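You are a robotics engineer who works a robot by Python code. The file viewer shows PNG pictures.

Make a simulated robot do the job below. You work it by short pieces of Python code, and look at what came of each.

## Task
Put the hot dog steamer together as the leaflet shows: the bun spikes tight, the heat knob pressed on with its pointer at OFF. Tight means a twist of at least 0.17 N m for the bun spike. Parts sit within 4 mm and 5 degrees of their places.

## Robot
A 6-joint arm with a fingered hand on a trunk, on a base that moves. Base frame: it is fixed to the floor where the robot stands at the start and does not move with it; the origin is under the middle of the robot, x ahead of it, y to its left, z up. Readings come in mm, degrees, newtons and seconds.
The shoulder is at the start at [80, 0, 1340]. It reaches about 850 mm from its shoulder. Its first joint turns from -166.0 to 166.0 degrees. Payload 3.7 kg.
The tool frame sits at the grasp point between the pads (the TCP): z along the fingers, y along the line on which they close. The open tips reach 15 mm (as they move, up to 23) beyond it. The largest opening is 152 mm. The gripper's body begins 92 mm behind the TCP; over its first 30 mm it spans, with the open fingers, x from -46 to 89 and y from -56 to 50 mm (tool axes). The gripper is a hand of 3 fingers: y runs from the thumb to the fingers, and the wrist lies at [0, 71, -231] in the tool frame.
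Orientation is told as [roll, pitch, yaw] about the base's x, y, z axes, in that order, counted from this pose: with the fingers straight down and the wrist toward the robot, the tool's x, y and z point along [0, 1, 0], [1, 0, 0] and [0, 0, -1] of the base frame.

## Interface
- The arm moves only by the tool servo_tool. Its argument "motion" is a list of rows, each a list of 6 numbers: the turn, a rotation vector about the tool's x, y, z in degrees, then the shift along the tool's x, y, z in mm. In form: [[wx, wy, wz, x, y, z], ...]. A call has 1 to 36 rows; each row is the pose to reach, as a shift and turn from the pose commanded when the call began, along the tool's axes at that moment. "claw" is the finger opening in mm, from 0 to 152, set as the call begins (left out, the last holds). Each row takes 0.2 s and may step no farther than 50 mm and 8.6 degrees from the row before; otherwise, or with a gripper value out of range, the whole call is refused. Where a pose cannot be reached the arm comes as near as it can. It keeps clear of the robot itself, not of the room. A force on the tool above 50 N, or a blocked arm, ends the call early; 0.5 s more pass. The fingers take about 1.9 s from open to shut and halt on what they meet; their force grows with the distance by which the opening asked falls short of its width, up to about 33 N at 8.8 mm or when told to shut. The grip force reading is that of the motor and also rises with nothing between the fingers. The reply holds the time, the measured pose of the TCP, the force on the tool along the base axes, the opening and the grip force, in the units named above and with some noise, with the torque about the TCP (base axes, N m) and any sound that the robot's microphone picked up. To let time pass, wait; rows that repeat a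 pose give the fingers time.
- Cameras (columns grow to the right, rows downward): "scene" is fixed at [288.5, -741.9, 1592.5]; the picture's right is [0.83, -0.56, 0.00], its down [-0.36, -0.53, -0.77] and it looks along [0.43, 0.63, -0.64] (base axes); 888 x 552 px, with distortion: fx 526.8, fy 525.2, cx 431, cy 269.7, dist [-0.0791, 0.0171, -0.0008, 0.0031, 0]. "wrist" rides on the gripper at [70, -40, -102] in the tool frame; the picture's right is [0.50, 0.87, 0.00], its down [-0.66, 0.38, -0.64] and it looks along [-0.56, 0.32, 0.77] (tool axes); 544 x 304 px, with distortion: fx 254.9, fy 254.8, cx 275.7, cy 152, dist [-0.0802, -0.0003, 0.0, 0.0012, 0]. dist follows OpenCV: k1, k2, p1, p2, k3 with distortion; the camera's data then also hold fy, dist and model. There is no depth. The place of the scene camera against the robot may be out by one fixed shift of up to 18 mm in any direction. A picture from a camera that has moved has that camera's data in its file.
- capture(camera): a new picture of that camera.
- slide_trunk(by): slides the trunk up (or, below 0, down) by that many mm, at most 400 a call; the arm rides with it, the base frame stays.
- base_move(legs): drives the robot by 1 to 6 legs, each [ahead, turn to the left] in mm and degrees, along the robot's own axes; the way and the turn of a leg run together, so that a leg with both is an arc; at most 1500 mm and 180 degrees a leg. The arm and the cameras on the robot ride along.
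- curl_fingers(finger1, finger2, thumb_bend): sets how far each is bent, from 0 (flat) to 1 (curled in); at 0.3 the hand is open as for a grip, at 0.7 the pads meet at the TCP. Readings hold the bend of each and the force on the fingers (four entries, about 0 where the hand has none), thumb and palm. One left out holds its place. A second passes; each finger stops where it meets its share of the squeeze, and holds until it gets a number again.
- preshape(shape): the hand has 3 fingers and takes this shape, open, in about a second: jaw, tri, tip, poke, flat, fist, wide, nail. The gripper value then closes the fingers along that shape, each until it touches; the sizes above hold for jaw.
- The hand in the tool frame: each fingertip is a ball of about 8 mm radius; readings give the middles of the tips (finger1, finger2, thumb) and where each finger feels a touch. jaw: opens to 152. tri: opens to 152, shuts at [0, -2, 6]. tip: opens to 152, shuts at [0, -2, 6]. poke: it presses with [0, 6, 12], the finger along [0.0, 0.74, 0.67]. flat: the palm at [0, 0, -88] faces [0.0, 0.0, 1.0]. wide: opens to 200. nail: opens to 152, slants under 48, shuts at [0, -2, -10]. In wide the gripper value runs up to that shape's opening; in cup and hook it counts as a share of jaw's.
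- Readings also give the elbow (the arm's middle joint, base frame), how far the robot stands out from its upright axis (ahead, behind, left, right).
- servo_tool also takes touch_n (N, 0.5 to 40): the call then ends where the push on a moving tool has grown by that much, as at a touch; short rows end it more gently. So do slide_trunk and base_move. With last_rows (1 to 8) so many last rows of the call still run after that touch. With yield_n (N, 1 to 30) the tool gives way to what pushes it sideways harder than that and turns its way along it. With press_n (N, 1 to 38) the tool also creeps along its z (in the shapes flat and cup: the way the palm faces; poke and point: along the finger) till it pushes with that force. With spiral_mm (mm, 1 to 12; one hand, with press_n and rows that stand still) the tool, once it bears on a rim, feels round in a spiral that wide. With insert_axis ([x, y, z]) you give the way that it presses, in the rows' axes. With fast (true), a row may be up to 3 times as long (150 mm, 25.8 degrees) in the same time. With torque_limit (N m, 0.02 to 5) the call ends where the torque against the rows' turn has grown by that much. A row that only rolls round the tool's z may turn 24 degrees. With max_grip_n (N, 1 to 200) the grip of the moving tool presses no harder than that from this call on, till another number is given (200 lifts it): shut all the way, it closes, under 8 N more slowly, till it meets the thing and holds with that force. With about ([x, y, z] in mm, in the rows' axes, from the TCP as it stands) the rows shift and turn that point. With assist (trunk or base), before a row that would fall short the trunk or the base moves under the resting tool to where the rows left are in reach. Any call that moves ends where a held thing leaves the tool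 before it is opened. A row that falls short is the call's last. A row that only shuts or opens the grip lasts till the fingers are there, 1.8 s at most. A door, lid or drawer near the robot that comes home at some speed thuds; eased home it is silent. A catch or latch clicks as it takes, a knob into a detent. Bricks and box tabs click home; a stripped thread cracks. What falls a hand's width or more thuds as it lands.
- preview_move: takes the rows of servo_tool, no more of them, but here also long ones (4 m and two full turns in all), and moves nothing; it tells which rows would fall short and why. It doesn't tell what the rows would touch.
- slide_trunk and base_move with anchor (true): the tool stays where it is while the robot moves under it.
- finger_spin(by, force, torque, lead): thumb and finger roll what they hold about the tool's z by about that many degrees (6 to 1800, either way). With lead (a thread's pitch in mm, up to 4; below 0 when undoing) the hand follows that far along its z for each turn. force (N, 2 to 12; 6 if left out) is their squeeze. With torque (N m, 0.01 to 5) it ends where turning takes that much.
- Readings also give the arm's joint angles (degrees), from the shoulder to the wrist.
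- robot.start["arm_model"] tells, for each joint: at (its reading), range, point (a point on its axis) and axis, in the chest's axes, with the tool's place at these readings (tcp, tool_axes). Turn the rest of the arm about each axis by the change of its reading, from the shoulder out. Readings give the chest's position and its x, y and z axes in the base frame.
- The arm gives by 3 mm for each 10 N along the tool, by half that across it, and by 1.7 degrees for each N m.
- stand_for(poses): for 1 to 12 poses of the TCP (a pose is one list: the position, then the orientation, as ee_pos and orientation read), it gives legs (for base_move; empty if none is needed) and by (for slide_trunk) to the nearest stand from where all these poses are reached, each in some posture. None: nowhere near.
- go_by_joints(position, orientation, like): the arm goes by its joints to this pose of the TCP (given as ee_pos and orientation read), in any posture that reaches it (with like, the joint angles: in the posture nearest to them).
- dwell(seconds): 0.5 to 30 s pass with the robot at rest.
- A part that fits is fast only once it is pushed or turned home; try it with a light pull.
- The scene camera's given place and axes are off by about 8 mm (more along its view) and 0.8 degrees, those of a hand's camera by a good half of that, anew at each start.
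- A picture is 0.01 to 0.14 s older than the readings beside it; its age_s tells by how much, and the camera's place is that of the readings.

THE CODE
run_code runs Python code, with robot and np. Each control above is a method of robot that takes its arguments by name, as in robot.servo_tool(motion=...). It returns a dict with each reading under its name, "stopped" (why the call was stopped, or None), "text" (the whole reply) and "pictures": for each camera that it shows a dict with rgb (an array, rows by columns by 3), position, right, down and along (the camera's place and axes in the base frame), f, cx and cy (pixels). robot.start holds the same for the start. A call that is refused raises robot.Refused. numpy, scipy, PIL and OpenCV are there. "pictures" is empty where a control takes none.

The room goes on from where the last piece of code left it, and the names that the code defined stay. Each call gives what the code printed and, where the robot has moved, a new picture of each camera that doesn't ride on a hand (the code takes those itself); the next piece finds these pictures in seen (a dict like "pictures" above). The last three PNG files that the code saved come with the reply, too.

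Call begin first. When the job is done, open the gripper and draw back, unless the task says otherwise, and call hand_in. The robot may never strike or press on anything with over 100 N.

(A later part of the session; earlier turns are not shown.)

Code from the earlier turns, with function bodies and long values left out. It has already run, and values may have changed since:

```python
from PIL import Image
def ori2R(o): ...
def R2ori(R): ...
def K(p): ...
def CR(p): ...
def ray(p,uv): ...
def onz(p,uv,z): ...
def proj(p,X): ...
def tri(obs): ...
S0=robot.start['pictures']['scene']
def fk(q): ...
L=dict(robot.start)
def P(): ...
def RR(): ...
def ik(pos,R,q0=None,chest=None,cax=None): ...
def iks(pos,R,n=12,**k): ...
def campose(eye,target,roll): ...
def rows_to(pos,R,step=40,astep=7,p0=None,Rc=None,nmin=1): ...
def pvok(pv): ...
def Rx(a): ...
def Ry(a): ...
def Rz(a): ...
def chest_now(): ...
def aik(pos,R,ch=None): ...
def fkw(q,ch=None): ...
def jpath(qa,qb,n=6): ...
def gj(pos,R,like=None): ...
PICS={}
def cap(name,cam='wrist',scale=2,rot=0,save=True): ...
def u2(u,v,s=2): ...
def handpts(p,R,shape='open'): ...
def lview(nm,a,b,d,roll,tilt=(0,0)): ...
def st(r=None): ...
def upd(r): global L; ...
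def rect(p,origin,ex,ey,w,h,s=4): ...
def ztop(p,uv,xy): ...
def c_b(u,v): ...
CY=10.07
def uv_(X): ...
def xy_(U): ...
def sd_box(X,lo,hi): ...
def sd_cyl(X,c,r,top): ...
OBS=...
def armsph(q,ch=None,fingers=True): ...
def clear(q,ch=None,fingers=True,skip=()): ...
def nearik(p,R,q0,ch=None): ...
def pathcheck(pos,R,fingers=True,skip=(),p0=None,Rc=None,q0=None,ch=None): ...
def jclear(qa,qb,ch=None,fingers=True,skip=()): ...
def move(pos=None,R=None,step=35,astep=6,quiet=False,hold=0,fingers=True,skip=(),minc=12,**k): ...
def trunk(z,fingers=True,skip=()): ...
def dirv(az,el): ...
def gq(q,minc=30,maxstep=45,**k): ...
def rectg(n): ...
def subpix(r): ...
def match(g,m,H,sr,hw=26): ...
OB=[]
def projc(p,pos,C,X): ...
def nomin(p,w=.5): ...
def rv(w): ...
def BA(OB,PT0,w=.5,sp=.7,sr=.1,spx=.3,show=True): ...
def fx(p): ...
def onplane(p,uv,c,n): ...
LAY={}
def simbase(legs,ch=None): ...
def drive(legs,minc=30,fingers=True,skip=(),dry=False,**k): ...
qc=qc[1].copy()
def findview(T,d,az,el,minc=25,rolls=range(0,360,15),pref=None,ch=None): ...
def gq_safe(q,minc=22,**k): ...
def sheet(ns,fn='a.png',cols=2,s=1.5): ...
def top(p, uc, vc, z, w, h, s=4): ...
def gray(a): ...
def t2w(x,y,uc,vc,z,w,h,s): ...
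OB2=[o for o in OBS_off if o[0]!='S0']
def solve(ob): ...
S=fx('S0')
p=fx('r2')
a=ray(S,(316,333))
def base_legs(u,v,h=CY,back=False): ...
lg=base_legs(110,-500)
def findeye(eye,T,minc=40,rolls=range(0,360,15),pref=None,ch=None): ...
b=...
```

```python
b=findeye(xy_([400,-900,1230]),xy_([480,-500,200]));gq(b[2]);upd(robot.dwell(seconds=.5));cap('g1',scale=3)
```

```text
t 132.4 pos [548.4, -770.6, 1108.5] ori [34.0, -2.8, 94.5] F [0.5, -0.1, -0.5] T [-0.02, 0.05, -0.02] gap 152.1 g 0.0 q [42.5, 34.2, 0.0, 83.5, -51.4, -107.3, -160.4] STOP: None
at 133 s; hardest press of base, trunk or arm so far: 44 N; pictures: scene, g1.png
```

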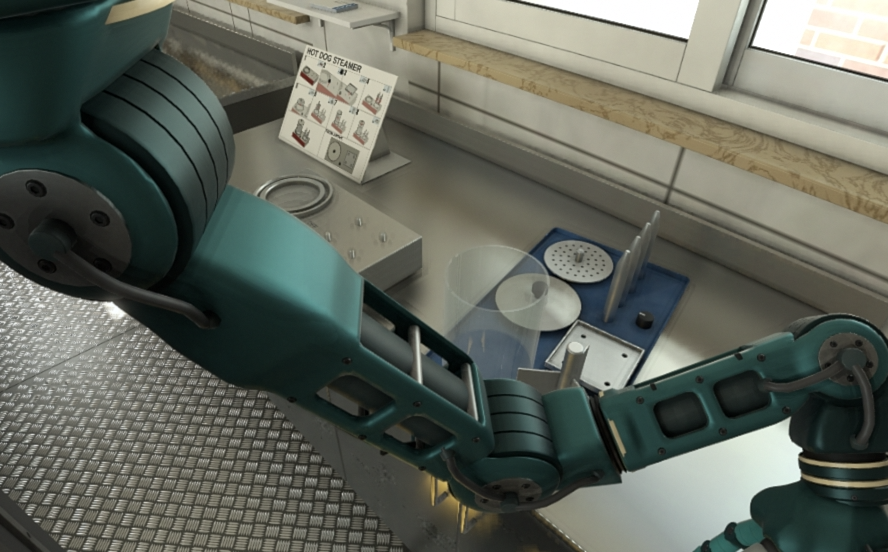

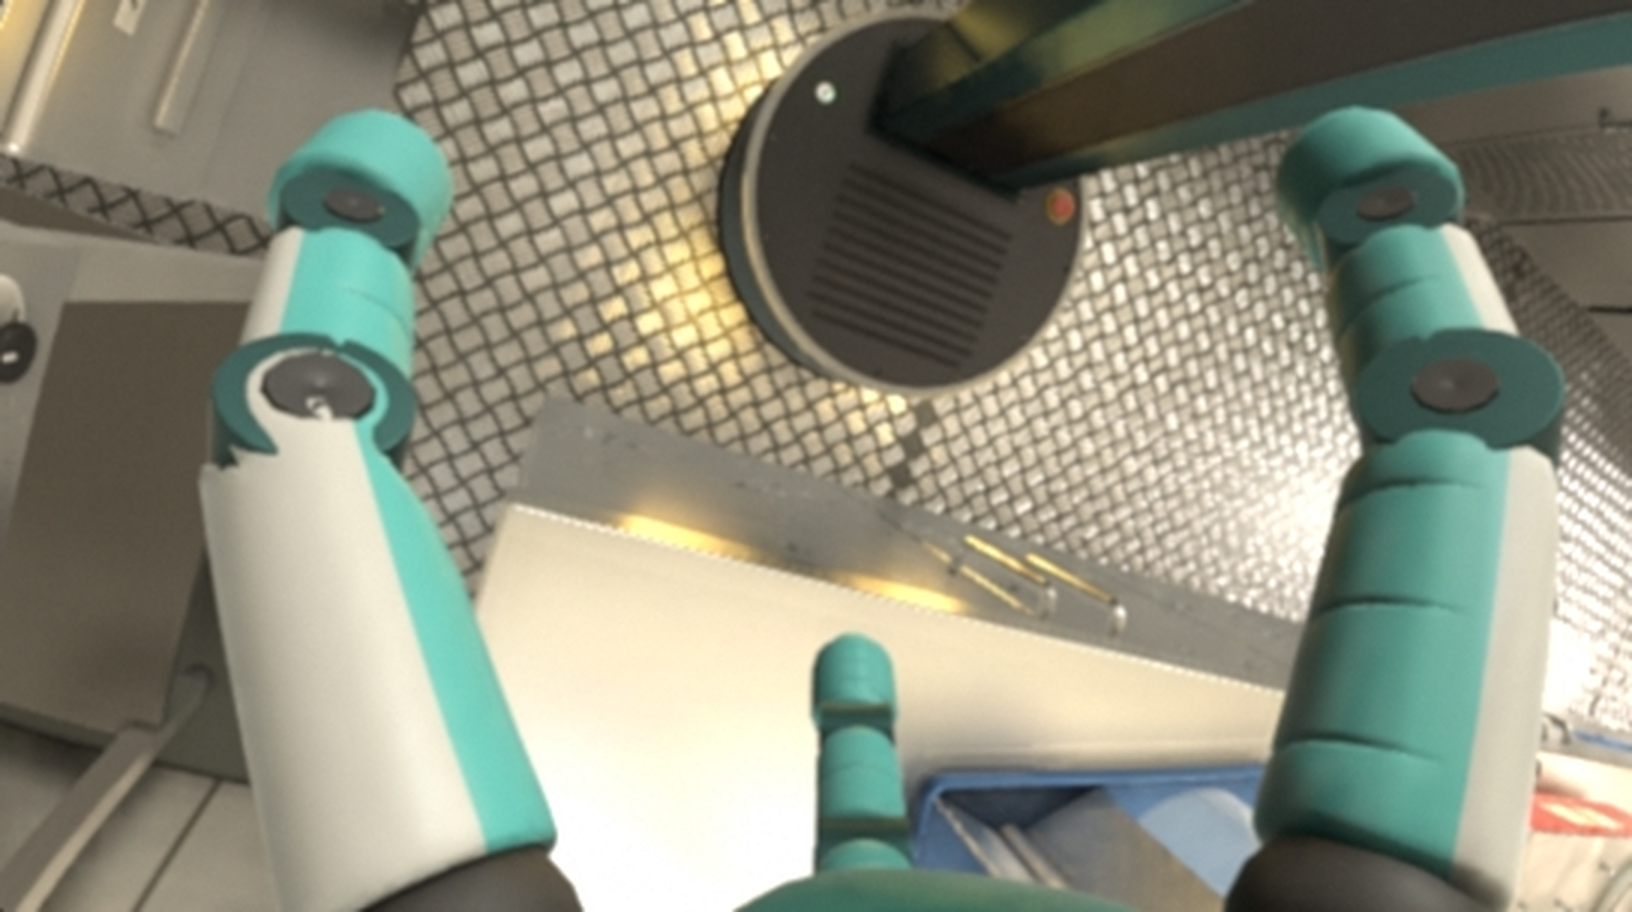

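```python
p=fx('g1')
for z in (0,100,150,200): print(z,uv_(onz(p,[u2(548,395,3),u2(900,500,3),u2(1280,620,3)],z))[:,:2].tolist(),uv_(onz(S,[(345,478),(404,550)],z))[:,:2].round().tolist())
for z in (875,885): print('edge',uv_(onz(p,[u2(512,503,3),u2(900,600,3),u2(1280,688,3)],z))[:,:2].round().tolist())
print('handle',tri([(p,u2(1050,592,3)),(S,(466,499))]),uv_(tri([(p,u2(1050,592,3)),(S,(466,499))])[0]))
print('trayNR',tri([(p,u2(930,778,3)),(S,(581,468))]))
for z in (250,300,350): print('base front',uv_(onz(p,[u2(880,397,3),u2(920,10,3)],z)).round().tolist())
print(L['stands out'])
```

```text
0 [[539.4013618472583, -897.4291359661362], [538.1601871848704, -266.0646031394402], [554.0760063774131, 816.8548398284719]] [[570.0, 44.0], [549.0, -261.0]]
100 [[528.3061809531465, -898.349407152808], [527.1654509029141, -318.0793476104031], [541.7932496948015, 677.2026123015019]] [[543.0, -8.0], [523.0, -293.0]]
150 [[522.7585905060906, -898.8095427461438], [521.6680827619361, -344.0867198458845], [535.6518713534957, 607.3764985380169]] [[529.0, -33.0], [510.0, -309.0]]
200 [[517.2110000590346, -899.2696783394798], [516.1707146209578, -370.094092081366], [529.51049301219, 537.5503847745321]] [[516.0, -59.0], [498.0, -325.0]]
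edge [[494.0, -907.0], [495.0, -701.0], [494.0, -377.0]]
edge [[492.0, -907.0], [492.0, -706.0], [492.0, -391.0]]
handle (array([ 569.1, -421.8,  762.8]), [1.5, 2.1]) [ 486.6 -514.8  762.8]
trayNR (array([ 697.8, -527.6,  876.6]), [0.2, 0.3])
base front [[380.0, -479.0, 250.0], [-123.0, -608.0, 250.0]]
base front [[381.0, -501.0, 300.0], [-97.0, -623.0, 300.0]]
base front [[382.0, -523.0, 350.0], [-70.0, -638.0, 350.0]]
[487.0, 268.0, 304.0, 458.0]
at 133 s; hardest press of base, trunk or arm so far: 44 N; pictures: none, as the robot has not moved
```

```python
qc[0]=35;gq(qc);qc[0]=0;gq(qc)
UMAX=242
drive([[0,-1.0],[115,0]])
upd(robot.dwell(seconds=.5));cap('t1',save=False)
KN=LAY['knob'].copy()
plan=[(KN,260,190,85),(KN,260,260,55),(xy_([800,-545,885]),300,190,85),(xy_([960,-490,1000]),260,250,55),(xy_([950,-400,900]),330,170,70),(xy_([650,-490,1000]),330,260,60)]
q=L['joint angles'];VQ=[]
for T,d,az,el in plan:
    b=findview(T,d,az,el,minc=35,pref=q);print(b,None if b is None else jclear(q,b[2]))
    if b: q=b[2];VQ.append(q)
sheet(['t1'],s=2)
```

```text
t 134.9 pos [774.1, -728.7, 1244.8] ori [-0.1, 0.0, 116.6] F [0.6, 0.4, -0.8] T [-0.01, 0.04, 0.01] gap 152.1 g 0.0 q [35.1, 56.3, 0.0, 78.8, -24.4, -101.0, -152.8] STOP: None
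t 136.7 pos [840.0, -390.1, 1245.1] ori [0.0, -0.1, 151.3] F [1.0, -0.1, -0.3] T [0.04, -0.03, -0.02] gap 152.1 g 0.0 q [-0.1, 56.5, 0.0, 78.2, -24.8, -100.9, -152.4] STOP: None
drive clear (144, 'finger', 'glass') umax 225 end [ 308.1 -449.9 1475.3   10. ] [ 224.7 -496.9 1475.3]
t 138.9 pos [952.3, -381.2, 1245.3] ori [0.1, -0.1, 150.3] F [-0.3, 0.7, -0.1] T [-0.03, -0.02, -0.02] gap 152.1 g 0.1 q [-0.1, 56.5, 0.0, 78.3, -24.8, -101.0, -152.5] STOP: None
   base [ 306.  -449.7 1476.1   10. ] [ 222.7 -496.3 1476.1]
None None
None None
None None
None None
(np.float64(213.43210085480078), 45, array([ -32.8,   36.3,    0. ,   51.5,  -88.4,  -60.1, -123.2])) (36, 'fore', 'glass')
None None
at 139 s; hardest press of base, trunk or arm so far: 44 N; pictures: scene
```

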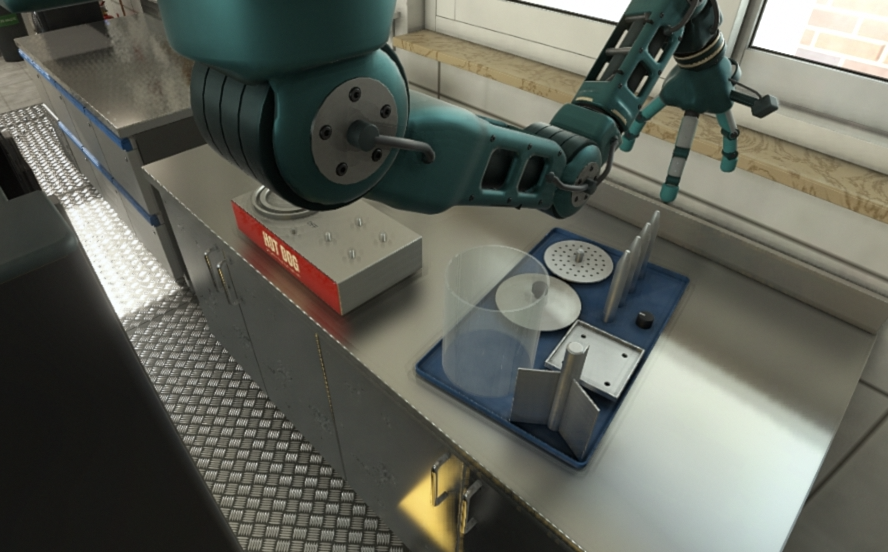

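```python
def viewset(T,ds,els=(50,65,80,89),azs=range(0,360,45),minc=35,ch=None,rolls=range(0,360,20)):
    out=[]
    for az in azs:
      for el in els:
        got=False
        for d in ds:
          for roll in rolls:
            p,R=campose(T+dirv(az,el)*d,T,roll)
            m,q=aik(p,R,ch)[0]
            if m>5 and q[3]>24 and abs(q[5])>12:
                c=clear(q,ch)
                if c[0]>minc: out.append((az,el,d,roll,q,c));got=True
          if got: break
    return out
for nm,T in (('knob',KN),('drip',xy_([800,-545,885])),('spk',xy_([980,-490,980]))):
    o=viewset(T,(260,300,340,400),els=(55,70,85),azs=range(10,370,45),rolls=range(0,360,30));print(nm)
    seen_=set()
    for x in o:
        if x[:2] not in seen_: print('  ',x);seen_.add(x[:2])
```

```text
knob
   (10, 85, 400, 180, array([ 12.9,  46.2,   0. ,  65.5,  48.5, -69. ,  95.4]), (59, 'finger', 'sp1'))
   (55, 70, 400, 240, array([ -3.8,  59.4,   0. ,  39.4,  12.7, -50.6, 116.3]), (38, 'finger', 'sp2'))
   (55, 85, 400, 210, array([ 14.2,  49.3,   0. ,  59.3,  56.1, -79. ,  81.3]), (59, 'finger', 'sp1'))
   (100, 55, 400, 270, array([-16. ,  37.5,   0. ,  70.6,   1.7, -57.1, 104.7]), (40, 'finger', 'sp1'))
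   (100, 70, 400, 240, array([  4.5,  47.5,   0. ,  64.7,  44.2, -87.7,  74.9]), (39, 'finger', 'sp1'))
   (100, 85, 340, 240, array([ 17.1,  52.2,   0. ,  39.4,  62.8, -84.6,  55.3]), (42, 'finger', 'sp1'))
   (145, 55, 400, 270, array([  6. ,  20.1,   0. , 101.4,  46.7, -95.2,  53.8]), (47, 'finger', 'glass'))
   (145, 70, 300, 270, array([ 16. ,  39.6,   0. ,  54.2,  56.9, -91.2,  37.6]), (42, 'finger', 'sp2'))
   (145, 85, 340, 300, array([ 16.1,  36.7,   0. ,  67.1,  61. , -74.3,  70.4]), (36, 'finger', 'sp1'))
   (190, 70, 340, 300, array([  25.6,   52.3,    0. ,   29.6,   62.1, -108.3,   13.5]), (68, 'finger', 'sp1'))
   (190, 85, 340, 330, array([ 21.4,  46.5,   0. ,  46.3,  69.6, -87.8,  51.9]), (58, 'finger', 'sp1'))
   (235, 55, 340, 150, array([   4.6,   32.5,    0. ,   76.3,  -41.8,  -66.5, -131.3]), (41, 'finger', 'sp1'))
   (235, 70, 340, 30, array([ 29.9,  34.1,   0. ,  54.8,  87.7, -81.3,  49.8]), (43, 'fore', 'div'))
   (235, 85, 340, 30, array([ 20.9,  39.7,   0. ,  58.6,  69.8, -76.2,  65.8]), (54, 'finger', 'sp1'))
   (280, 55, 300, 120, array([ 24.6,  44.4,   0. ,  35.5,  79.8, -42.5,  89.5]), (66, 'fore', 'div'))
   (280, 70, 300, 120, array([ 16.2,  34.9,   0. ,  61. ,  50.3, -38.8, 110.1]), (38, 'finger', 'sp1'))
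   (280, 85, 340, 90, array([ 17.3,  37.5,   0. ,  65.1,  60.8, -63.5,  82.8]), (42, 'finger', 'sp1'))
   (325, 85, 340, 120, array([ 19.3,  51.6,   0. ,  38.7,  67.4, -74.6,  64.9]), (51, 'finger', 'sp1'))
drip
   (10, 70, 260, 150, array([ 21.1,  42.8,   0. ,  42.4,  60.7, -94. ,  66.3]), (42, 'finger', 'sp1'))
   (10, 85, 340, 150, array([  24.4,   28.4,    0. ,   83.6,   68.5, -101.8,   77. ]), (38, 'finger', 'div'))
   (55, 55, 340, 240, array([-12.2,  36. ,   0. ,  70.9,  -2.7, -70. , 125.3]), (41, 'finger', 'sp1'))
   (55, 70, 300, 210, array([  8.5,  25.8,   0. ,  86.5,  41.1, -86.3,  91. ]), (36, 'finger', 'sp1'))
   (55, 85, 300, 180, array([  23.6,   32.6,    0. ,   68.4,   65.9, -110. ,   59. ]), (39, 'finger', 'div'))
   (100, 70, 400, 0, array([ -30.8,   38.8,    0. ,   57.3,  -83.7,  -87.5, -145.4]), (44, 'finger', 'glass'))
   (100, 85, 340, 30, array([ -17.1,   54.9,    0. ,   26. ,  -71.1,  -97. , -115.8]), (36, 'finger', 'div'))
   (145, 85, 400, 60, array([ -19.4,   35.9,    0. ,   78.2,  -72.5,  -94.3, -149. ]), (62, 'finger', 'glass'))
   (190, 85, 400, 90, array([ -17.4,   25.8,    0. ,   98.5,  -62.2,  -84.5, -162.1]), (50, 'fore', 'glass'))
   (235, 70, 400, 150, array([  -4.1,   21.6,    0. ,  111.3,  -51.4,  -92. , -155.3]), (49, 'finger', 'div'))
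   (235, 85, 400, 90, array([ -0.9,   9.7,   0. , 124.3,  -7.8, -63.7, 153.1]), (42, 'finger', 'div'))
   (280, 55, 300, 180, array([  12. ,   27.1,    0. ,   83.8,  -16.1,  -71.3, -164. ]), (49, 'fore', 'div'))
   (280, 70, 340, 60, array([  38.7,   34.2,    0. ,   56.1,   86.2, -107.4,   59.8]), (41, 'finger', 'div'))
   (280, 85, 340, 180, array([ -11.9,   27.7,    0. ,   85.9,  -54.9,  -79.1, -157. ]), (36, 'finger', 'div'))
   (325, 55, 260, 180, array([ 12.8,  33. ,   0. ,  66.2,  17.7, -60.1, 147.2]), (51, 'fore', 'div'))
   (325, 70, 300, 180, array([  7.5,  23. ,   0. ,  90.6,   6.4, -61.5, 150.6]), (40, 'fore', 'div'))
   (325, 85, 340, 180, array([ -1.3,  13.5,   0. , 108.9,  -8.3, -59.1, 154.1]), (43, 'finger', 'glass'))
spk
   (10, 85, 300, 210, array([ -4.5,  45.6,   0. ,  64.4,   3.4, -47.3, 140.1]), (39, 'finger', 'sp2'))
   (55, 70, 300, 240, array([ -7.7,  62.6,   0. ,  31.1,   9.7, -44.8, 120.1]), (41, 'finger', 'sp2'))
   (55, 85, 300, 240, array([ -1.5,  42.9,   0. ,  69.1,  22.1, -52.4, 117.7]), (36, 'finger', 'sp1'))
   (100, 55, 260, 300, array([-21.7,  50.8,   0. ,  26.1, 111.7,  29.5,   2.5]), (44, 'finger', 'sp2'))
   (100, 70, 300, 300, array([-16.8,  42.2,   0. ,  61.3, -26.2, -40.9, 149.1]), (51, 'finger', 'sp2'))
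   (100, 85, 300, 300, array([ -7.9,  39.6,   0. ,  72.2,  -4. , -44.7, 141.5]), (39, 'finger', 'sp1'))
   (145, 55, 340, 270, array([  0.1,  30.4,   0. ,  92.8,  43.9, -92.9,  58.5]), (50, 'finger', 'sp1'))
   (145, 70, 340, 0, array([-21.2,  30.7,   0. ,  80.7, 127.4,  41.8,  -0.9]), (46, 'fore', 'glass'))
   (145, 85, 300, 0, array([-12.1,  39.4,   0. ,  70. , 149.7,  43. , -10.1]), (43, 'finger', 'sp2'))
   (190, 55, 300, 120, array([-19.9,  50.5,   0. ,  42.6, -75.8, -92. , -93.7]), (43, 'finger', 'sp2'))
   (190, 70, 300, 90, array([ -19.5,   47. ,    0. ,   49.6,  -77.2,  -69.7, -121.7]), (45, 'finger', 'sp2'))
   (190, 85, 300, 60, array([ -13.9,   44. ,    0. ,   61.5,  -48.5,  -48.7, -165.7]), (43, 'finger', 'sp2'))
   (235, 55, 300, 150, array([  -4.8,   43.2,    0. ,   68.1,  -46.7,  -74.4, -126.5]), (38, 'finger', 'sp2'))
   (235, 70, 300, 120, array([  -9. ,   38.9,    0. ,   72.6,  -47. ,  -55.8, -150.2]), (39, 'finger', 'sp2'))
   (235, 85, 300, 90, array([ -7.7,  38.4,   0. ,  73.9, -19.6, -43.9, 166.3]), (39, 'finger', 'sp1'))
   (280, 55, 340, 120, array([ 19.3,  44.5,   0. ,  61.8,  52.8, -48.4, 126.9]), (71, 'finger', 'sp1'))
   (280, 70, 340, 90, array([ 19. ,  46.2,   0. ,  59.3,  71.3, -64.9,  91.3]), (67, 'finger', 'sp1'))
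   (280, 85, 300, 150, array([-10.3,  49.6,   0. ,  54.8, 141.3,  49.3,   9.6]), (40, 'finger', 'sp2'))
   (325, 70, 300, 150, array([  8.8,  63.6,   0. ,  27.4,  48.9, -48.4, 104.8]), (39, 'finger', 'sp2'))
   (325, 85, 300, 180, array([ -7.1,  47.4,   0. ,  60.5, -17.1, -46.1, 164.5]), (39, 'finger', 'sp2'))
at 139 s; hardest press of base, trunk or arm so far: 44 N; pictures: none, as the robot has not moved
```

```python
VQ=[[12,27.1,0,83.8,-16.1,-71.3,-164],[-4.1,21.6,0,111.3,-51.4,-92,-155.3],[-19.4,35.9,0,78.2,-72.5,-94.3,-149],[-19.5,48,0,49.6,-77.2,-69.7,-121.7],[-13.9,45,0,61.5,-48.5,-48.7,-165.7],[4.6,33.5,0,76.3,-41.8,-66.5,-131.3],[21.4,46.5,0,46.3,69.6,-87.8,51.9]]
for i,q in enumerate(VQ):
    gq_safe(q,minc=32);upd(robot.dwell(seconds=.5));cap('t%d'%(i+2),save=False)
sheet(['t%d'%i for i in range(1,9)])
```

```text
t 141.1 pos [900.7, -493.5, 1021.6] ori [4.2, 2.6, 160.1] F [0.0, -0.3, 0.8] T [-0.02, 0.0, 0.0] gap 152.1 g 0.0 q [11.9, 27.3, 0.0, 83.2, -16.1, -70.8, -163.7] STOP: None
t 142.5 pos [970.5, -496.1, 1149.6] ori [-0.9, 17.7, 159.3] F [-0.7, 0.0, -0.3] T [0.01, 0.01, 0.0] gap 152.1 g 0.1 q [11.8, 35.5, 0.0, 91.7, -16.3, -71.5, -163.8] STOP: None
t 144.0 pos [865.5, -465.7, 1235.7] ori [1.2, 29.3, 138.4] F [-0.1, 0.3, -0.7] T [0.05, -0.01, -0.02] gap 152.1 g 0.0 q [-4.3, 29.6, 0.0, 119.4, -51.6, -92.1, -155.5] STOP: None
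t 145.5 pos [828.0, -475.9, 1139.4] ori [14.8, 19.7, 144.1] F [0.3, 0.3, -0.3] T [-0.02, 0.02, 0.02] gap 152.1 g 0.1 q [-4.1, 21.6, 0.0, 111.5, -51.3, -92.2, -155.3] STOP: None
t 147.6 pos [859.9, -387.4, 1153.6] ori [36.8, 23.9, 151.3] F [0.9, 0.0, -0.5] T [-0.02, -0.02, -0.01] gap 152.1 g 0.0 q [-19.5, 35.9, 0.0, 78.1, -72.8, -94.3, -148.8] STOP: None
t 149.6 pos [996.7, -322.2, 1151.3] ori [25.1, 37.4, 160.8] F [0.9, 0.7, 1.1] T [0.02, 0.03, -0.02] gap 152.1 g 0.0 q [-19.6, 48.2, 0.0, 49.5, -77.1, -69.9, -121.7] STOP: None
t 151.6 pos [1041.4, -315.4, 1161.6] ori [36.5, 24.8, -163.7] F [-0.8, 1.1, -0.9] T [0.0, -0.02, 0.0] gap 152.1 g 0.1 q [-13.9, 45.1, 0.0, 61.5, -48.4, -48.7, -165.9] STOP: None
t 153.1 pos [1078.7, -297.7, 1311.7] ori [33.6, 40.7, -165.3] F [0.2, -0.1, 0.2] T [0.02, -0.01, 0.02] gap 152.1 g 0.1 q [-14.0, 53.3, 0.0, 69.5, -48.4, -48.9, -165.8] STOP: None
t 154.4 pos [1027.4, -475.4, 1211.4] ori [-15.2, 30.0, 132.9] F [-0.2, 0.0, 0.2] T [-0.03, -0.03, -0.04] gap 152.1 g 0.2 q [4.7, 41.2, 0.0, 85.1, -41.6, -66.9, -131.8] STOP: None
t 155.4 pos [970.8, -480.0, 1072.7] ori [-1.8, 19.4, 138.5] F [0.3, 0.9, 0.1] T [-0.01, 0.02, 0.01] gap 152.1 g 0.1 q [4.5, 33.4, 0.0, 76.4, -41.9, -66.6, -131.2] STOP: None
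t 157.4 pos [1030.2, -473.7, 1210.5] ori [-14.9, 29.8, 132.9] F [0.7, -0.2, 0.6] T [-0.02, 0.01, -0.02] gap 152.1 g 0.1 q [4.4, 41.8, 0.0, 84.0, -42.0, -66.8, -131.4] STOP: None
t 164.2 pos [1075.9, -392.7, 1241.2] ori [55.4, 10.1, -68.9] F [0.1, 0.3, -0.5] T [0.03, 0.02, -0.02] gap 152.1 g 0.0 q [21.4, 54.7, 0.0, 54.0, 69.6, -87.7, 51.8] STOP: None
t 165.3 pos [1017.2, -379.7, 1101.9] ori [41.6, 18.3, -72.2] F [0.8, 0.1, 0.3] T [-0.02, 0.0, -0.01] gap 152.1 g 0.1 q [21.4, 46.4, 0.0, 46.3, 69.9, -87.6, 51.7] STOP: None
at 166 s; hardest press of base, trunk or arm so far: 44 N; pictures: scene, a.png
```

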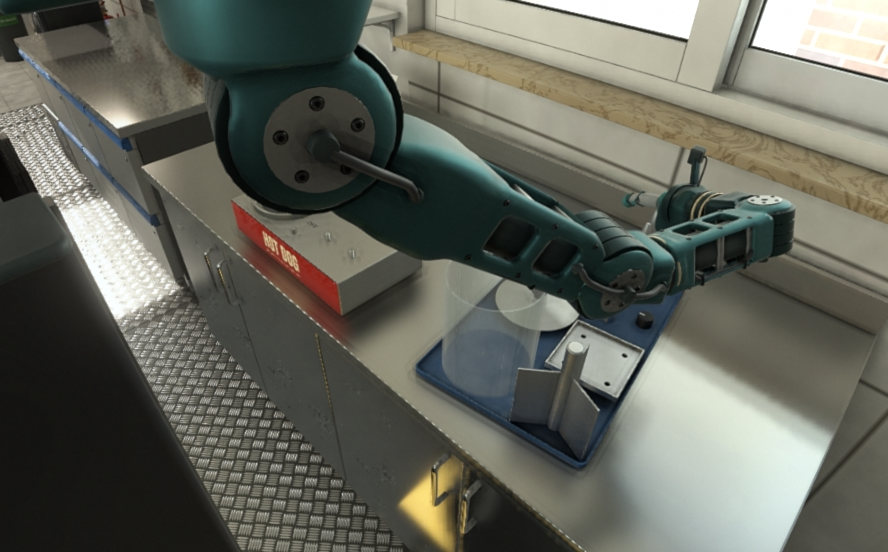

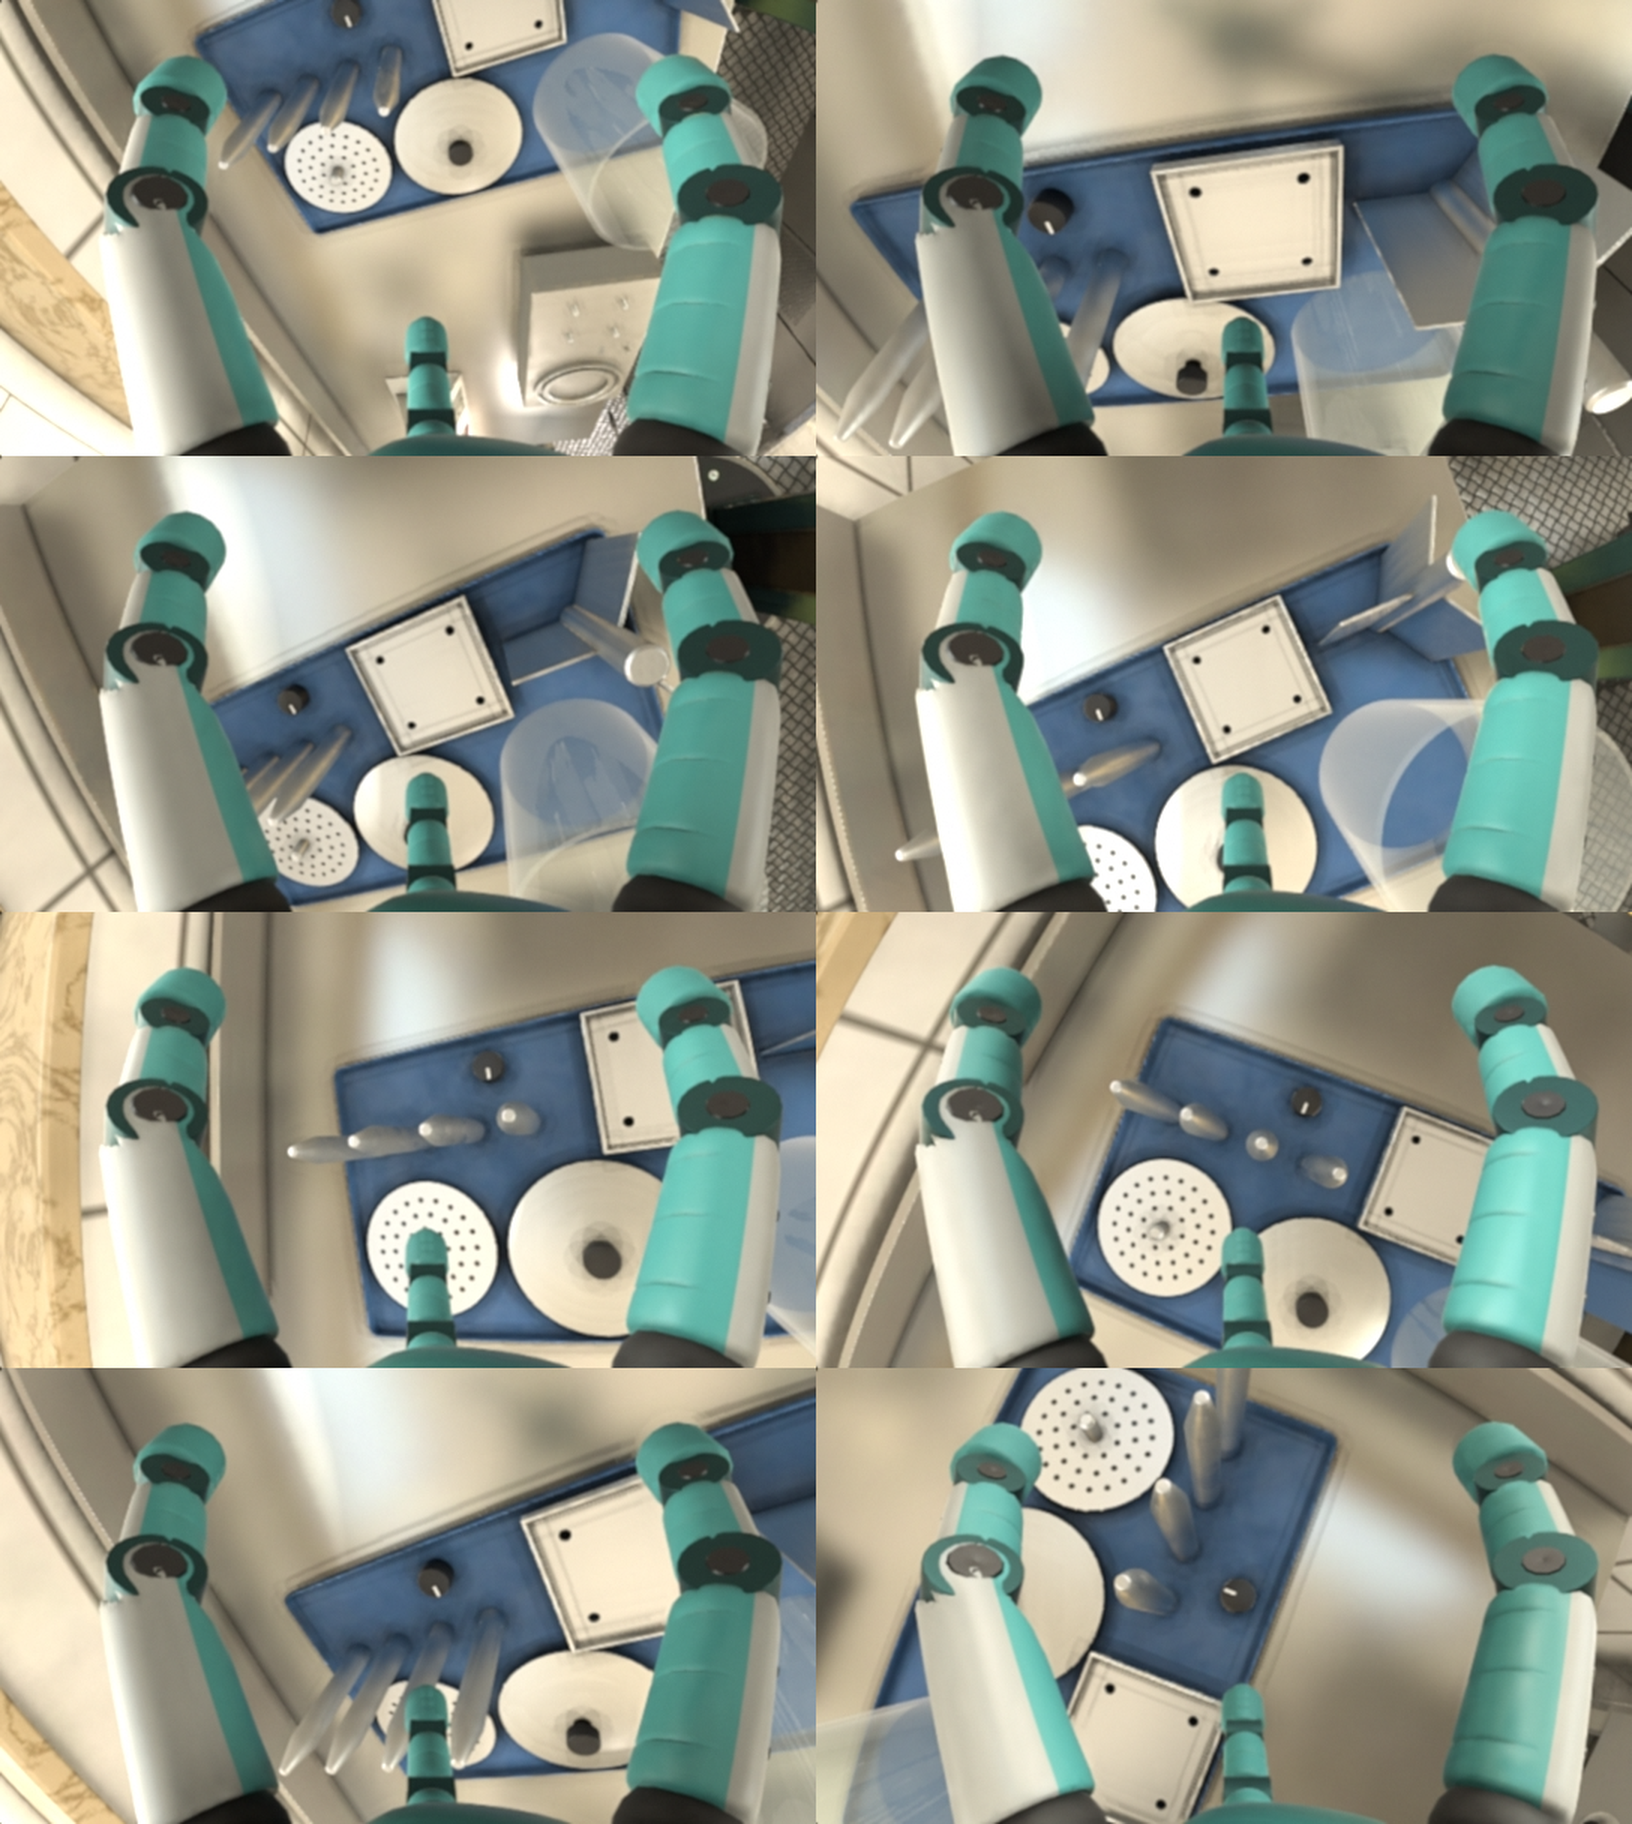

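```python
def blob(p,uv,r,sign=-1):
    g=gray(p['rgb'])*sign;uv=np.array(uv,float)
    for it in range(4):
        x0,y0=np.round(uv).astype(int);R_=int(r)+2
        if x0-R_<0 or y0-R_<0 or y0+R_>=g.shape[0] or x0+R_>=g.shape[1]: return None
        ys,xs=np.mgrid[y0-R_:y0+R_+1,x0-R_:x0+R_+1];a=g[ys,xs];d=np.hypot(xs-uv[0],ys-uv[1]);m=d<=r
        bg=np.median(a[(d>r-1)&(d<r+1)]);w=np.clip(a-(bg+.3*(a[m].max()-bg)),0,None)*m
        if w.sum()==0: return None
        uv=np.array([(w*xs).sum(),(w*ys).sum()])/w.sum()
    return uv
def sh(n,x,y): return u2(x%816,y%456,1.5)
pk=dict(t1=dict(Ha=(469,46),Hc=(539,24),sp1=(385,110),sp3=(273,148),sp4=(223,165),ptr=(349,18)),
t2=dict(Hb=(1195,191),Hd=(1303,178),Ha=(1214,272),Hc=(1307,261),ptr=(1050,217)),
t3=dict(Hb=(380,660),Hd=(450,630),Ha=(412,725),Hc=(480,700),ptr=(294,709)),
t4=dict(Hb=(1196,660),Hd=(1266,630),Ha=(1227,729),Hc=(1297,699),sp1=(1080,778),ptr=(1101,713)),
t5=dict(Hb=(614,1036),Ha=(629,1121),sp1=(508,1115),sp2=(426,1129),sp3=(354,1142),sp4=(292,1152),ptr=(488,1073)),
t6=dict(Hb=(1416,1140),Ha=(1388,1211),sp1=(1338,1174),sp2=(1262,1143),sp3=(1187,1114),sp4=(1116,1088),ptr=(1304,1108)),
t7=dict(Hb=(565,1534),Ha=(594,1617),sp1=(459,1763),sp2=(389,1766),sp3=(331,1769),sp4=(285,1770),ptr=(437,1591)),
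t8=dict(Ha=(1110,1688),Hb=(1193,1721),Hd=(1161,1804),sp1=(1124,1582),sp2=(1163,1487),sp3=(1202,1398),ptr=(1230,1591)))
OB3=[]
for n,d in pk.items():
    for k,xy in d.items():
        uv=sh(n,*xy)
        if k[0]=='H': uv=blob(PICS[n],uv,6)
        elif k=='ptr': uv=blob(PICS[n],uv,5,1)
        OB3.append((n,k,uv))
for k,xy in dict(Ha=(572,512),Hb=(716,579),Hd=(655,679)).items(): OB3.append(('S0',k,blob(S0,c_b(*xy),4)))
OB3.append(('S0','ptr',blob(S0,c_b(779,436),4,1)))
for k,xy in dict(sp1=(726,215),sp2=(765,163),sp3=(800,118),sp4=(831,75)).items(): OB3.append(('S0',k,c_b(*xy)))
B=solve(OB+OB2+OB3)
for k in B['pts']:
    if k[0]!='L': print(k,B['pts'][k],uv_(B['pts'][k]),B['sd'][k].round(2).tolist(),[round(float(np.linalg.norm(proj(fx(n),B['pts'][k])-uv)),1) for n,kk,uv in OB2+OB3 if kk==k])
S=fx('S0');print(S['position']-S0['position'])
ku=uv_(B['pts']['ptr'])
sheet([top(n,ku[0],ku[1]-8,ku[2],50,50,8) for n in ['t%d'%i for i in range(1,9)]+['S0']],cols=3,s=1)
```

```text
w 0.5 cost 108.7 prior 40.7 HE [-6.18, 1.69, -7.78, -0.34, 0.05, 0.46] sd [0.25, 0.26, 0.54, 0.04, 0.04, 0.05]
Ha [ 893.8 -345.9  890.4] [ 819.5 -496.8  890.4] [0.42, 0.44, 0.86] [0.2, 0.1, 0.2, 0.1, 0.1, 0.1, 0.2, 0.2, 0.2]
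Hb [ 918.8 -422.1  890.3] [ 830.8 -576.3  890.3] [0.43, 0.41, 0.86] [0.1, 0.0, 0.1, 0.0, 0.2, 0.1, 0.1, 0.2]
Hc [ 817.5 -370.8  890.2] [ 740.1 -508.   890.2] [0.5, 0.52, 1.07] [0.1, 0.0, 0.0, 0.0]
Hd [ 842.5 -447.1  890.5] [ 751.3 -587.6  890.5] [0.47, 0.44, 0.87] [0.1, 0.1, 0.1, 0.0, 0.1]
OFF [598.6 170.7 965.9] [619.3  63.4 965.9] [0.38, 0.42, 0.62] [0.2, 0.1, 0.3, 0.1, 0.2, 0.3, 0.4, 0.3]
ptr [1029.7 -373.9  894.8] [ 948.5 -548.2  894.8] [0.48, 0.42, 0.9] [0.1, 0.1, 0.0, 0.1, 0.1, 0.2, 0.3, 0.2, 0.3]
ring [610.7 299.8 977.4] [653.7 188.4 977.4] [0.45, 0.59, 0.82] [0.2, 0.2, 0.4]
shaft [554.6 162.7 978.2] [574.5  63.2 978.2] [0.39, 0.41, 0.6] [0.4, 0.2, 0.2, 0.3, 0.1, 0.2, 0.4, 0.4]
sp1 [ 983.7 -331.3 1040.4] [ 910.6 -498.2 1040.4] [0.39, 0.38, 0.7] [0.6, 0.2, 0.3, 0.6, 0.7, 0.6, 0.1]
sp2 [1035.8 -314.3 1040.5] [ 964.9 -490.6 1040.5] [0.44, 0.41, 0.74] [0.2, 0.3, 0.3, 0.2, 0.6]
sp3 [1088.7 -296.9 1040.4] [1020.  -482.7 1040.4] [0.54, 0.45, 0.79] [0.3, 0.5, 0.3, 0.3, 0.0, 0.2]
sp4 [1142.  -278.9 1039.2] [1075.7 -474.3 1039.2] [0.71, 0.51, 0.86] [0.3, 0.5, 0.5, 0.3, 0.1]
stBL [681.9 112.9 985.4] [691.2  -8.1 985.4] [0.46, 0.41, 0.63] [0.3, 0.0, 0.1, 0.6]
stBR [695.7  33.8 984.8] [690.8 -88.3 984.8] [0.49, 0.44, 0.67] [0.1, 0.2, 0.3]
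stFL [603.2  99.9 985.2] [611.3  -7.1 985.2] [0.38, 0.38, 0.6] [0.1, 0.1, 0.2, 0.2, 0.1]
stFR [616.3  21.  985. ] [610.5 -87.1 985. ] [0.43, 0.43, 0.63] [0.3, 0.1, 0.3]
[-15.5   4.    5.4]
at 166 s; hardest press of base, trunk or arm so far: 44 N; pictures: a.png
```

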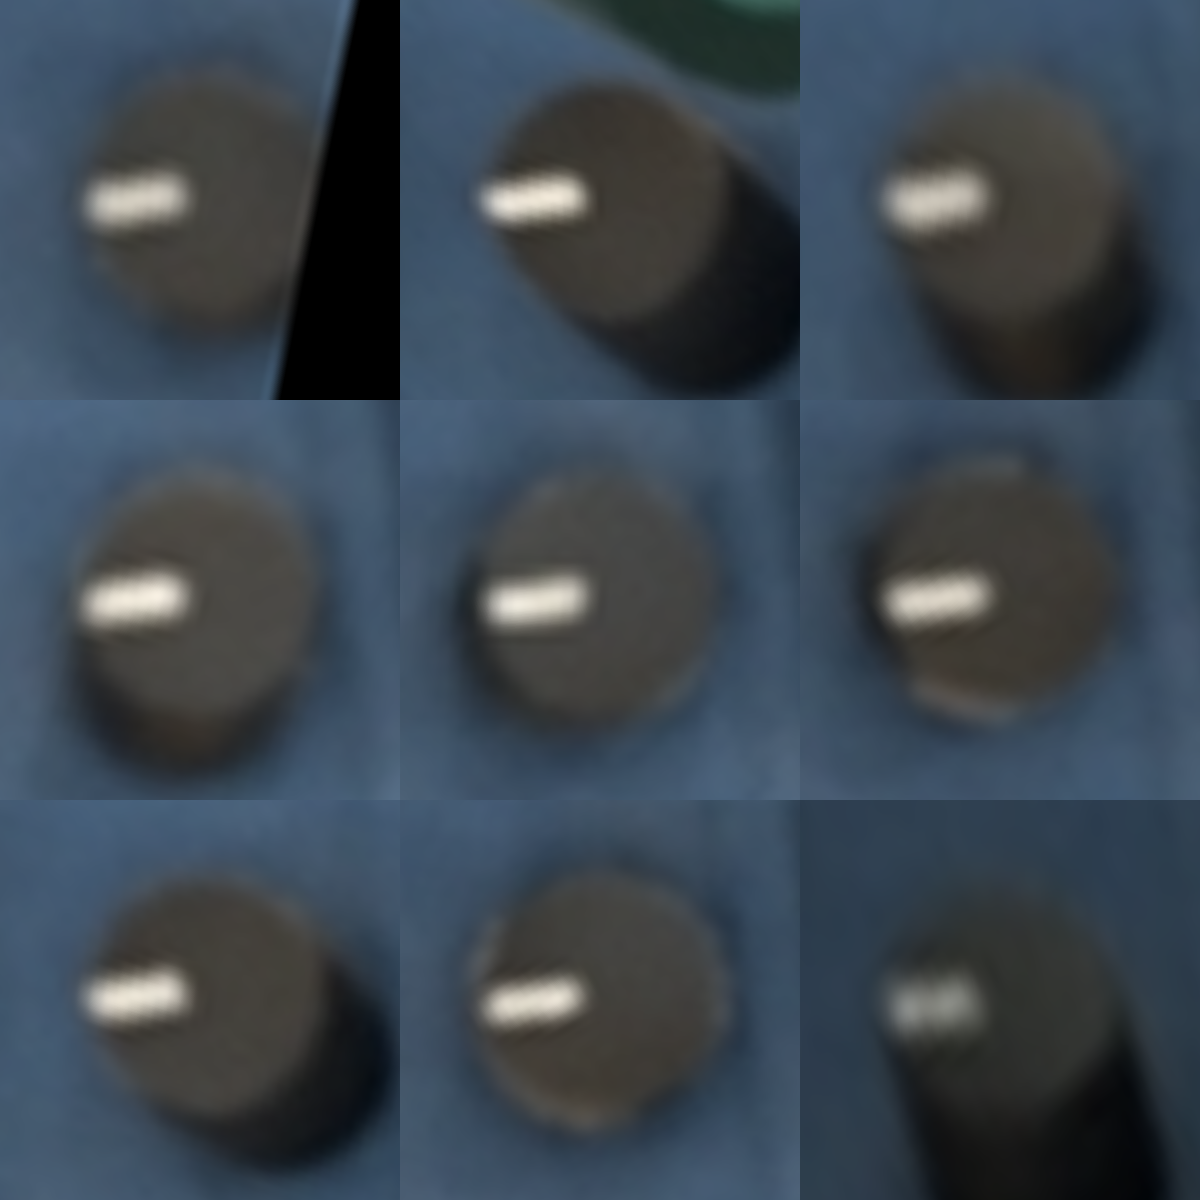

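```python
KNOB=xy_([ku[0]+.95,ku[1]-8.4,894.5]);print(KNOB)
HC=np.mean([B['pts'][k] for k in ('Ha','Hb','Hc','Hd')],0);hu=uv_(HC);print(HC,hu)
sheet([top(n,hu[0],hu[1],890.3,180,180,3.5) for n in ('t2','t3','t4','S0')],cols=2,s=1)
sheet([top(n,1030,-356,878,160,160,3.5) for n in ('t0','t1','t6','t8','t5','S0')],'b.png',cols=3,s=1)
def side(p,X,w,h,s=5):
    p=fx(p) if isinstance(p,str) else p
    a=np.array(X,float)-p['position'];a[2]=0;a/=np.linalg.norm(a);r=np.array([a[1],-a[0],0])
    return rect(p,np.array(X)-r*w/2+[0,0,h/2],r,[0,0,-1.],w,h,s)
sp=B['pts']['sp1'].copy();sp[2]=955
Image.fromarray(np.hstack([side(n,sp,50,200,5) for n in ('S0','t7','t3','t0','t2','v2')])).save('c.png')
```

```text
[1032.1 -382.1  894.5]
[ 868.1 -396.5  890.3] [ 785.4 -542.2  890.3]
at 166 s; hardest press of base, trunk or arm so far: 44 N; pictures: a.png, b.png, c.png
```

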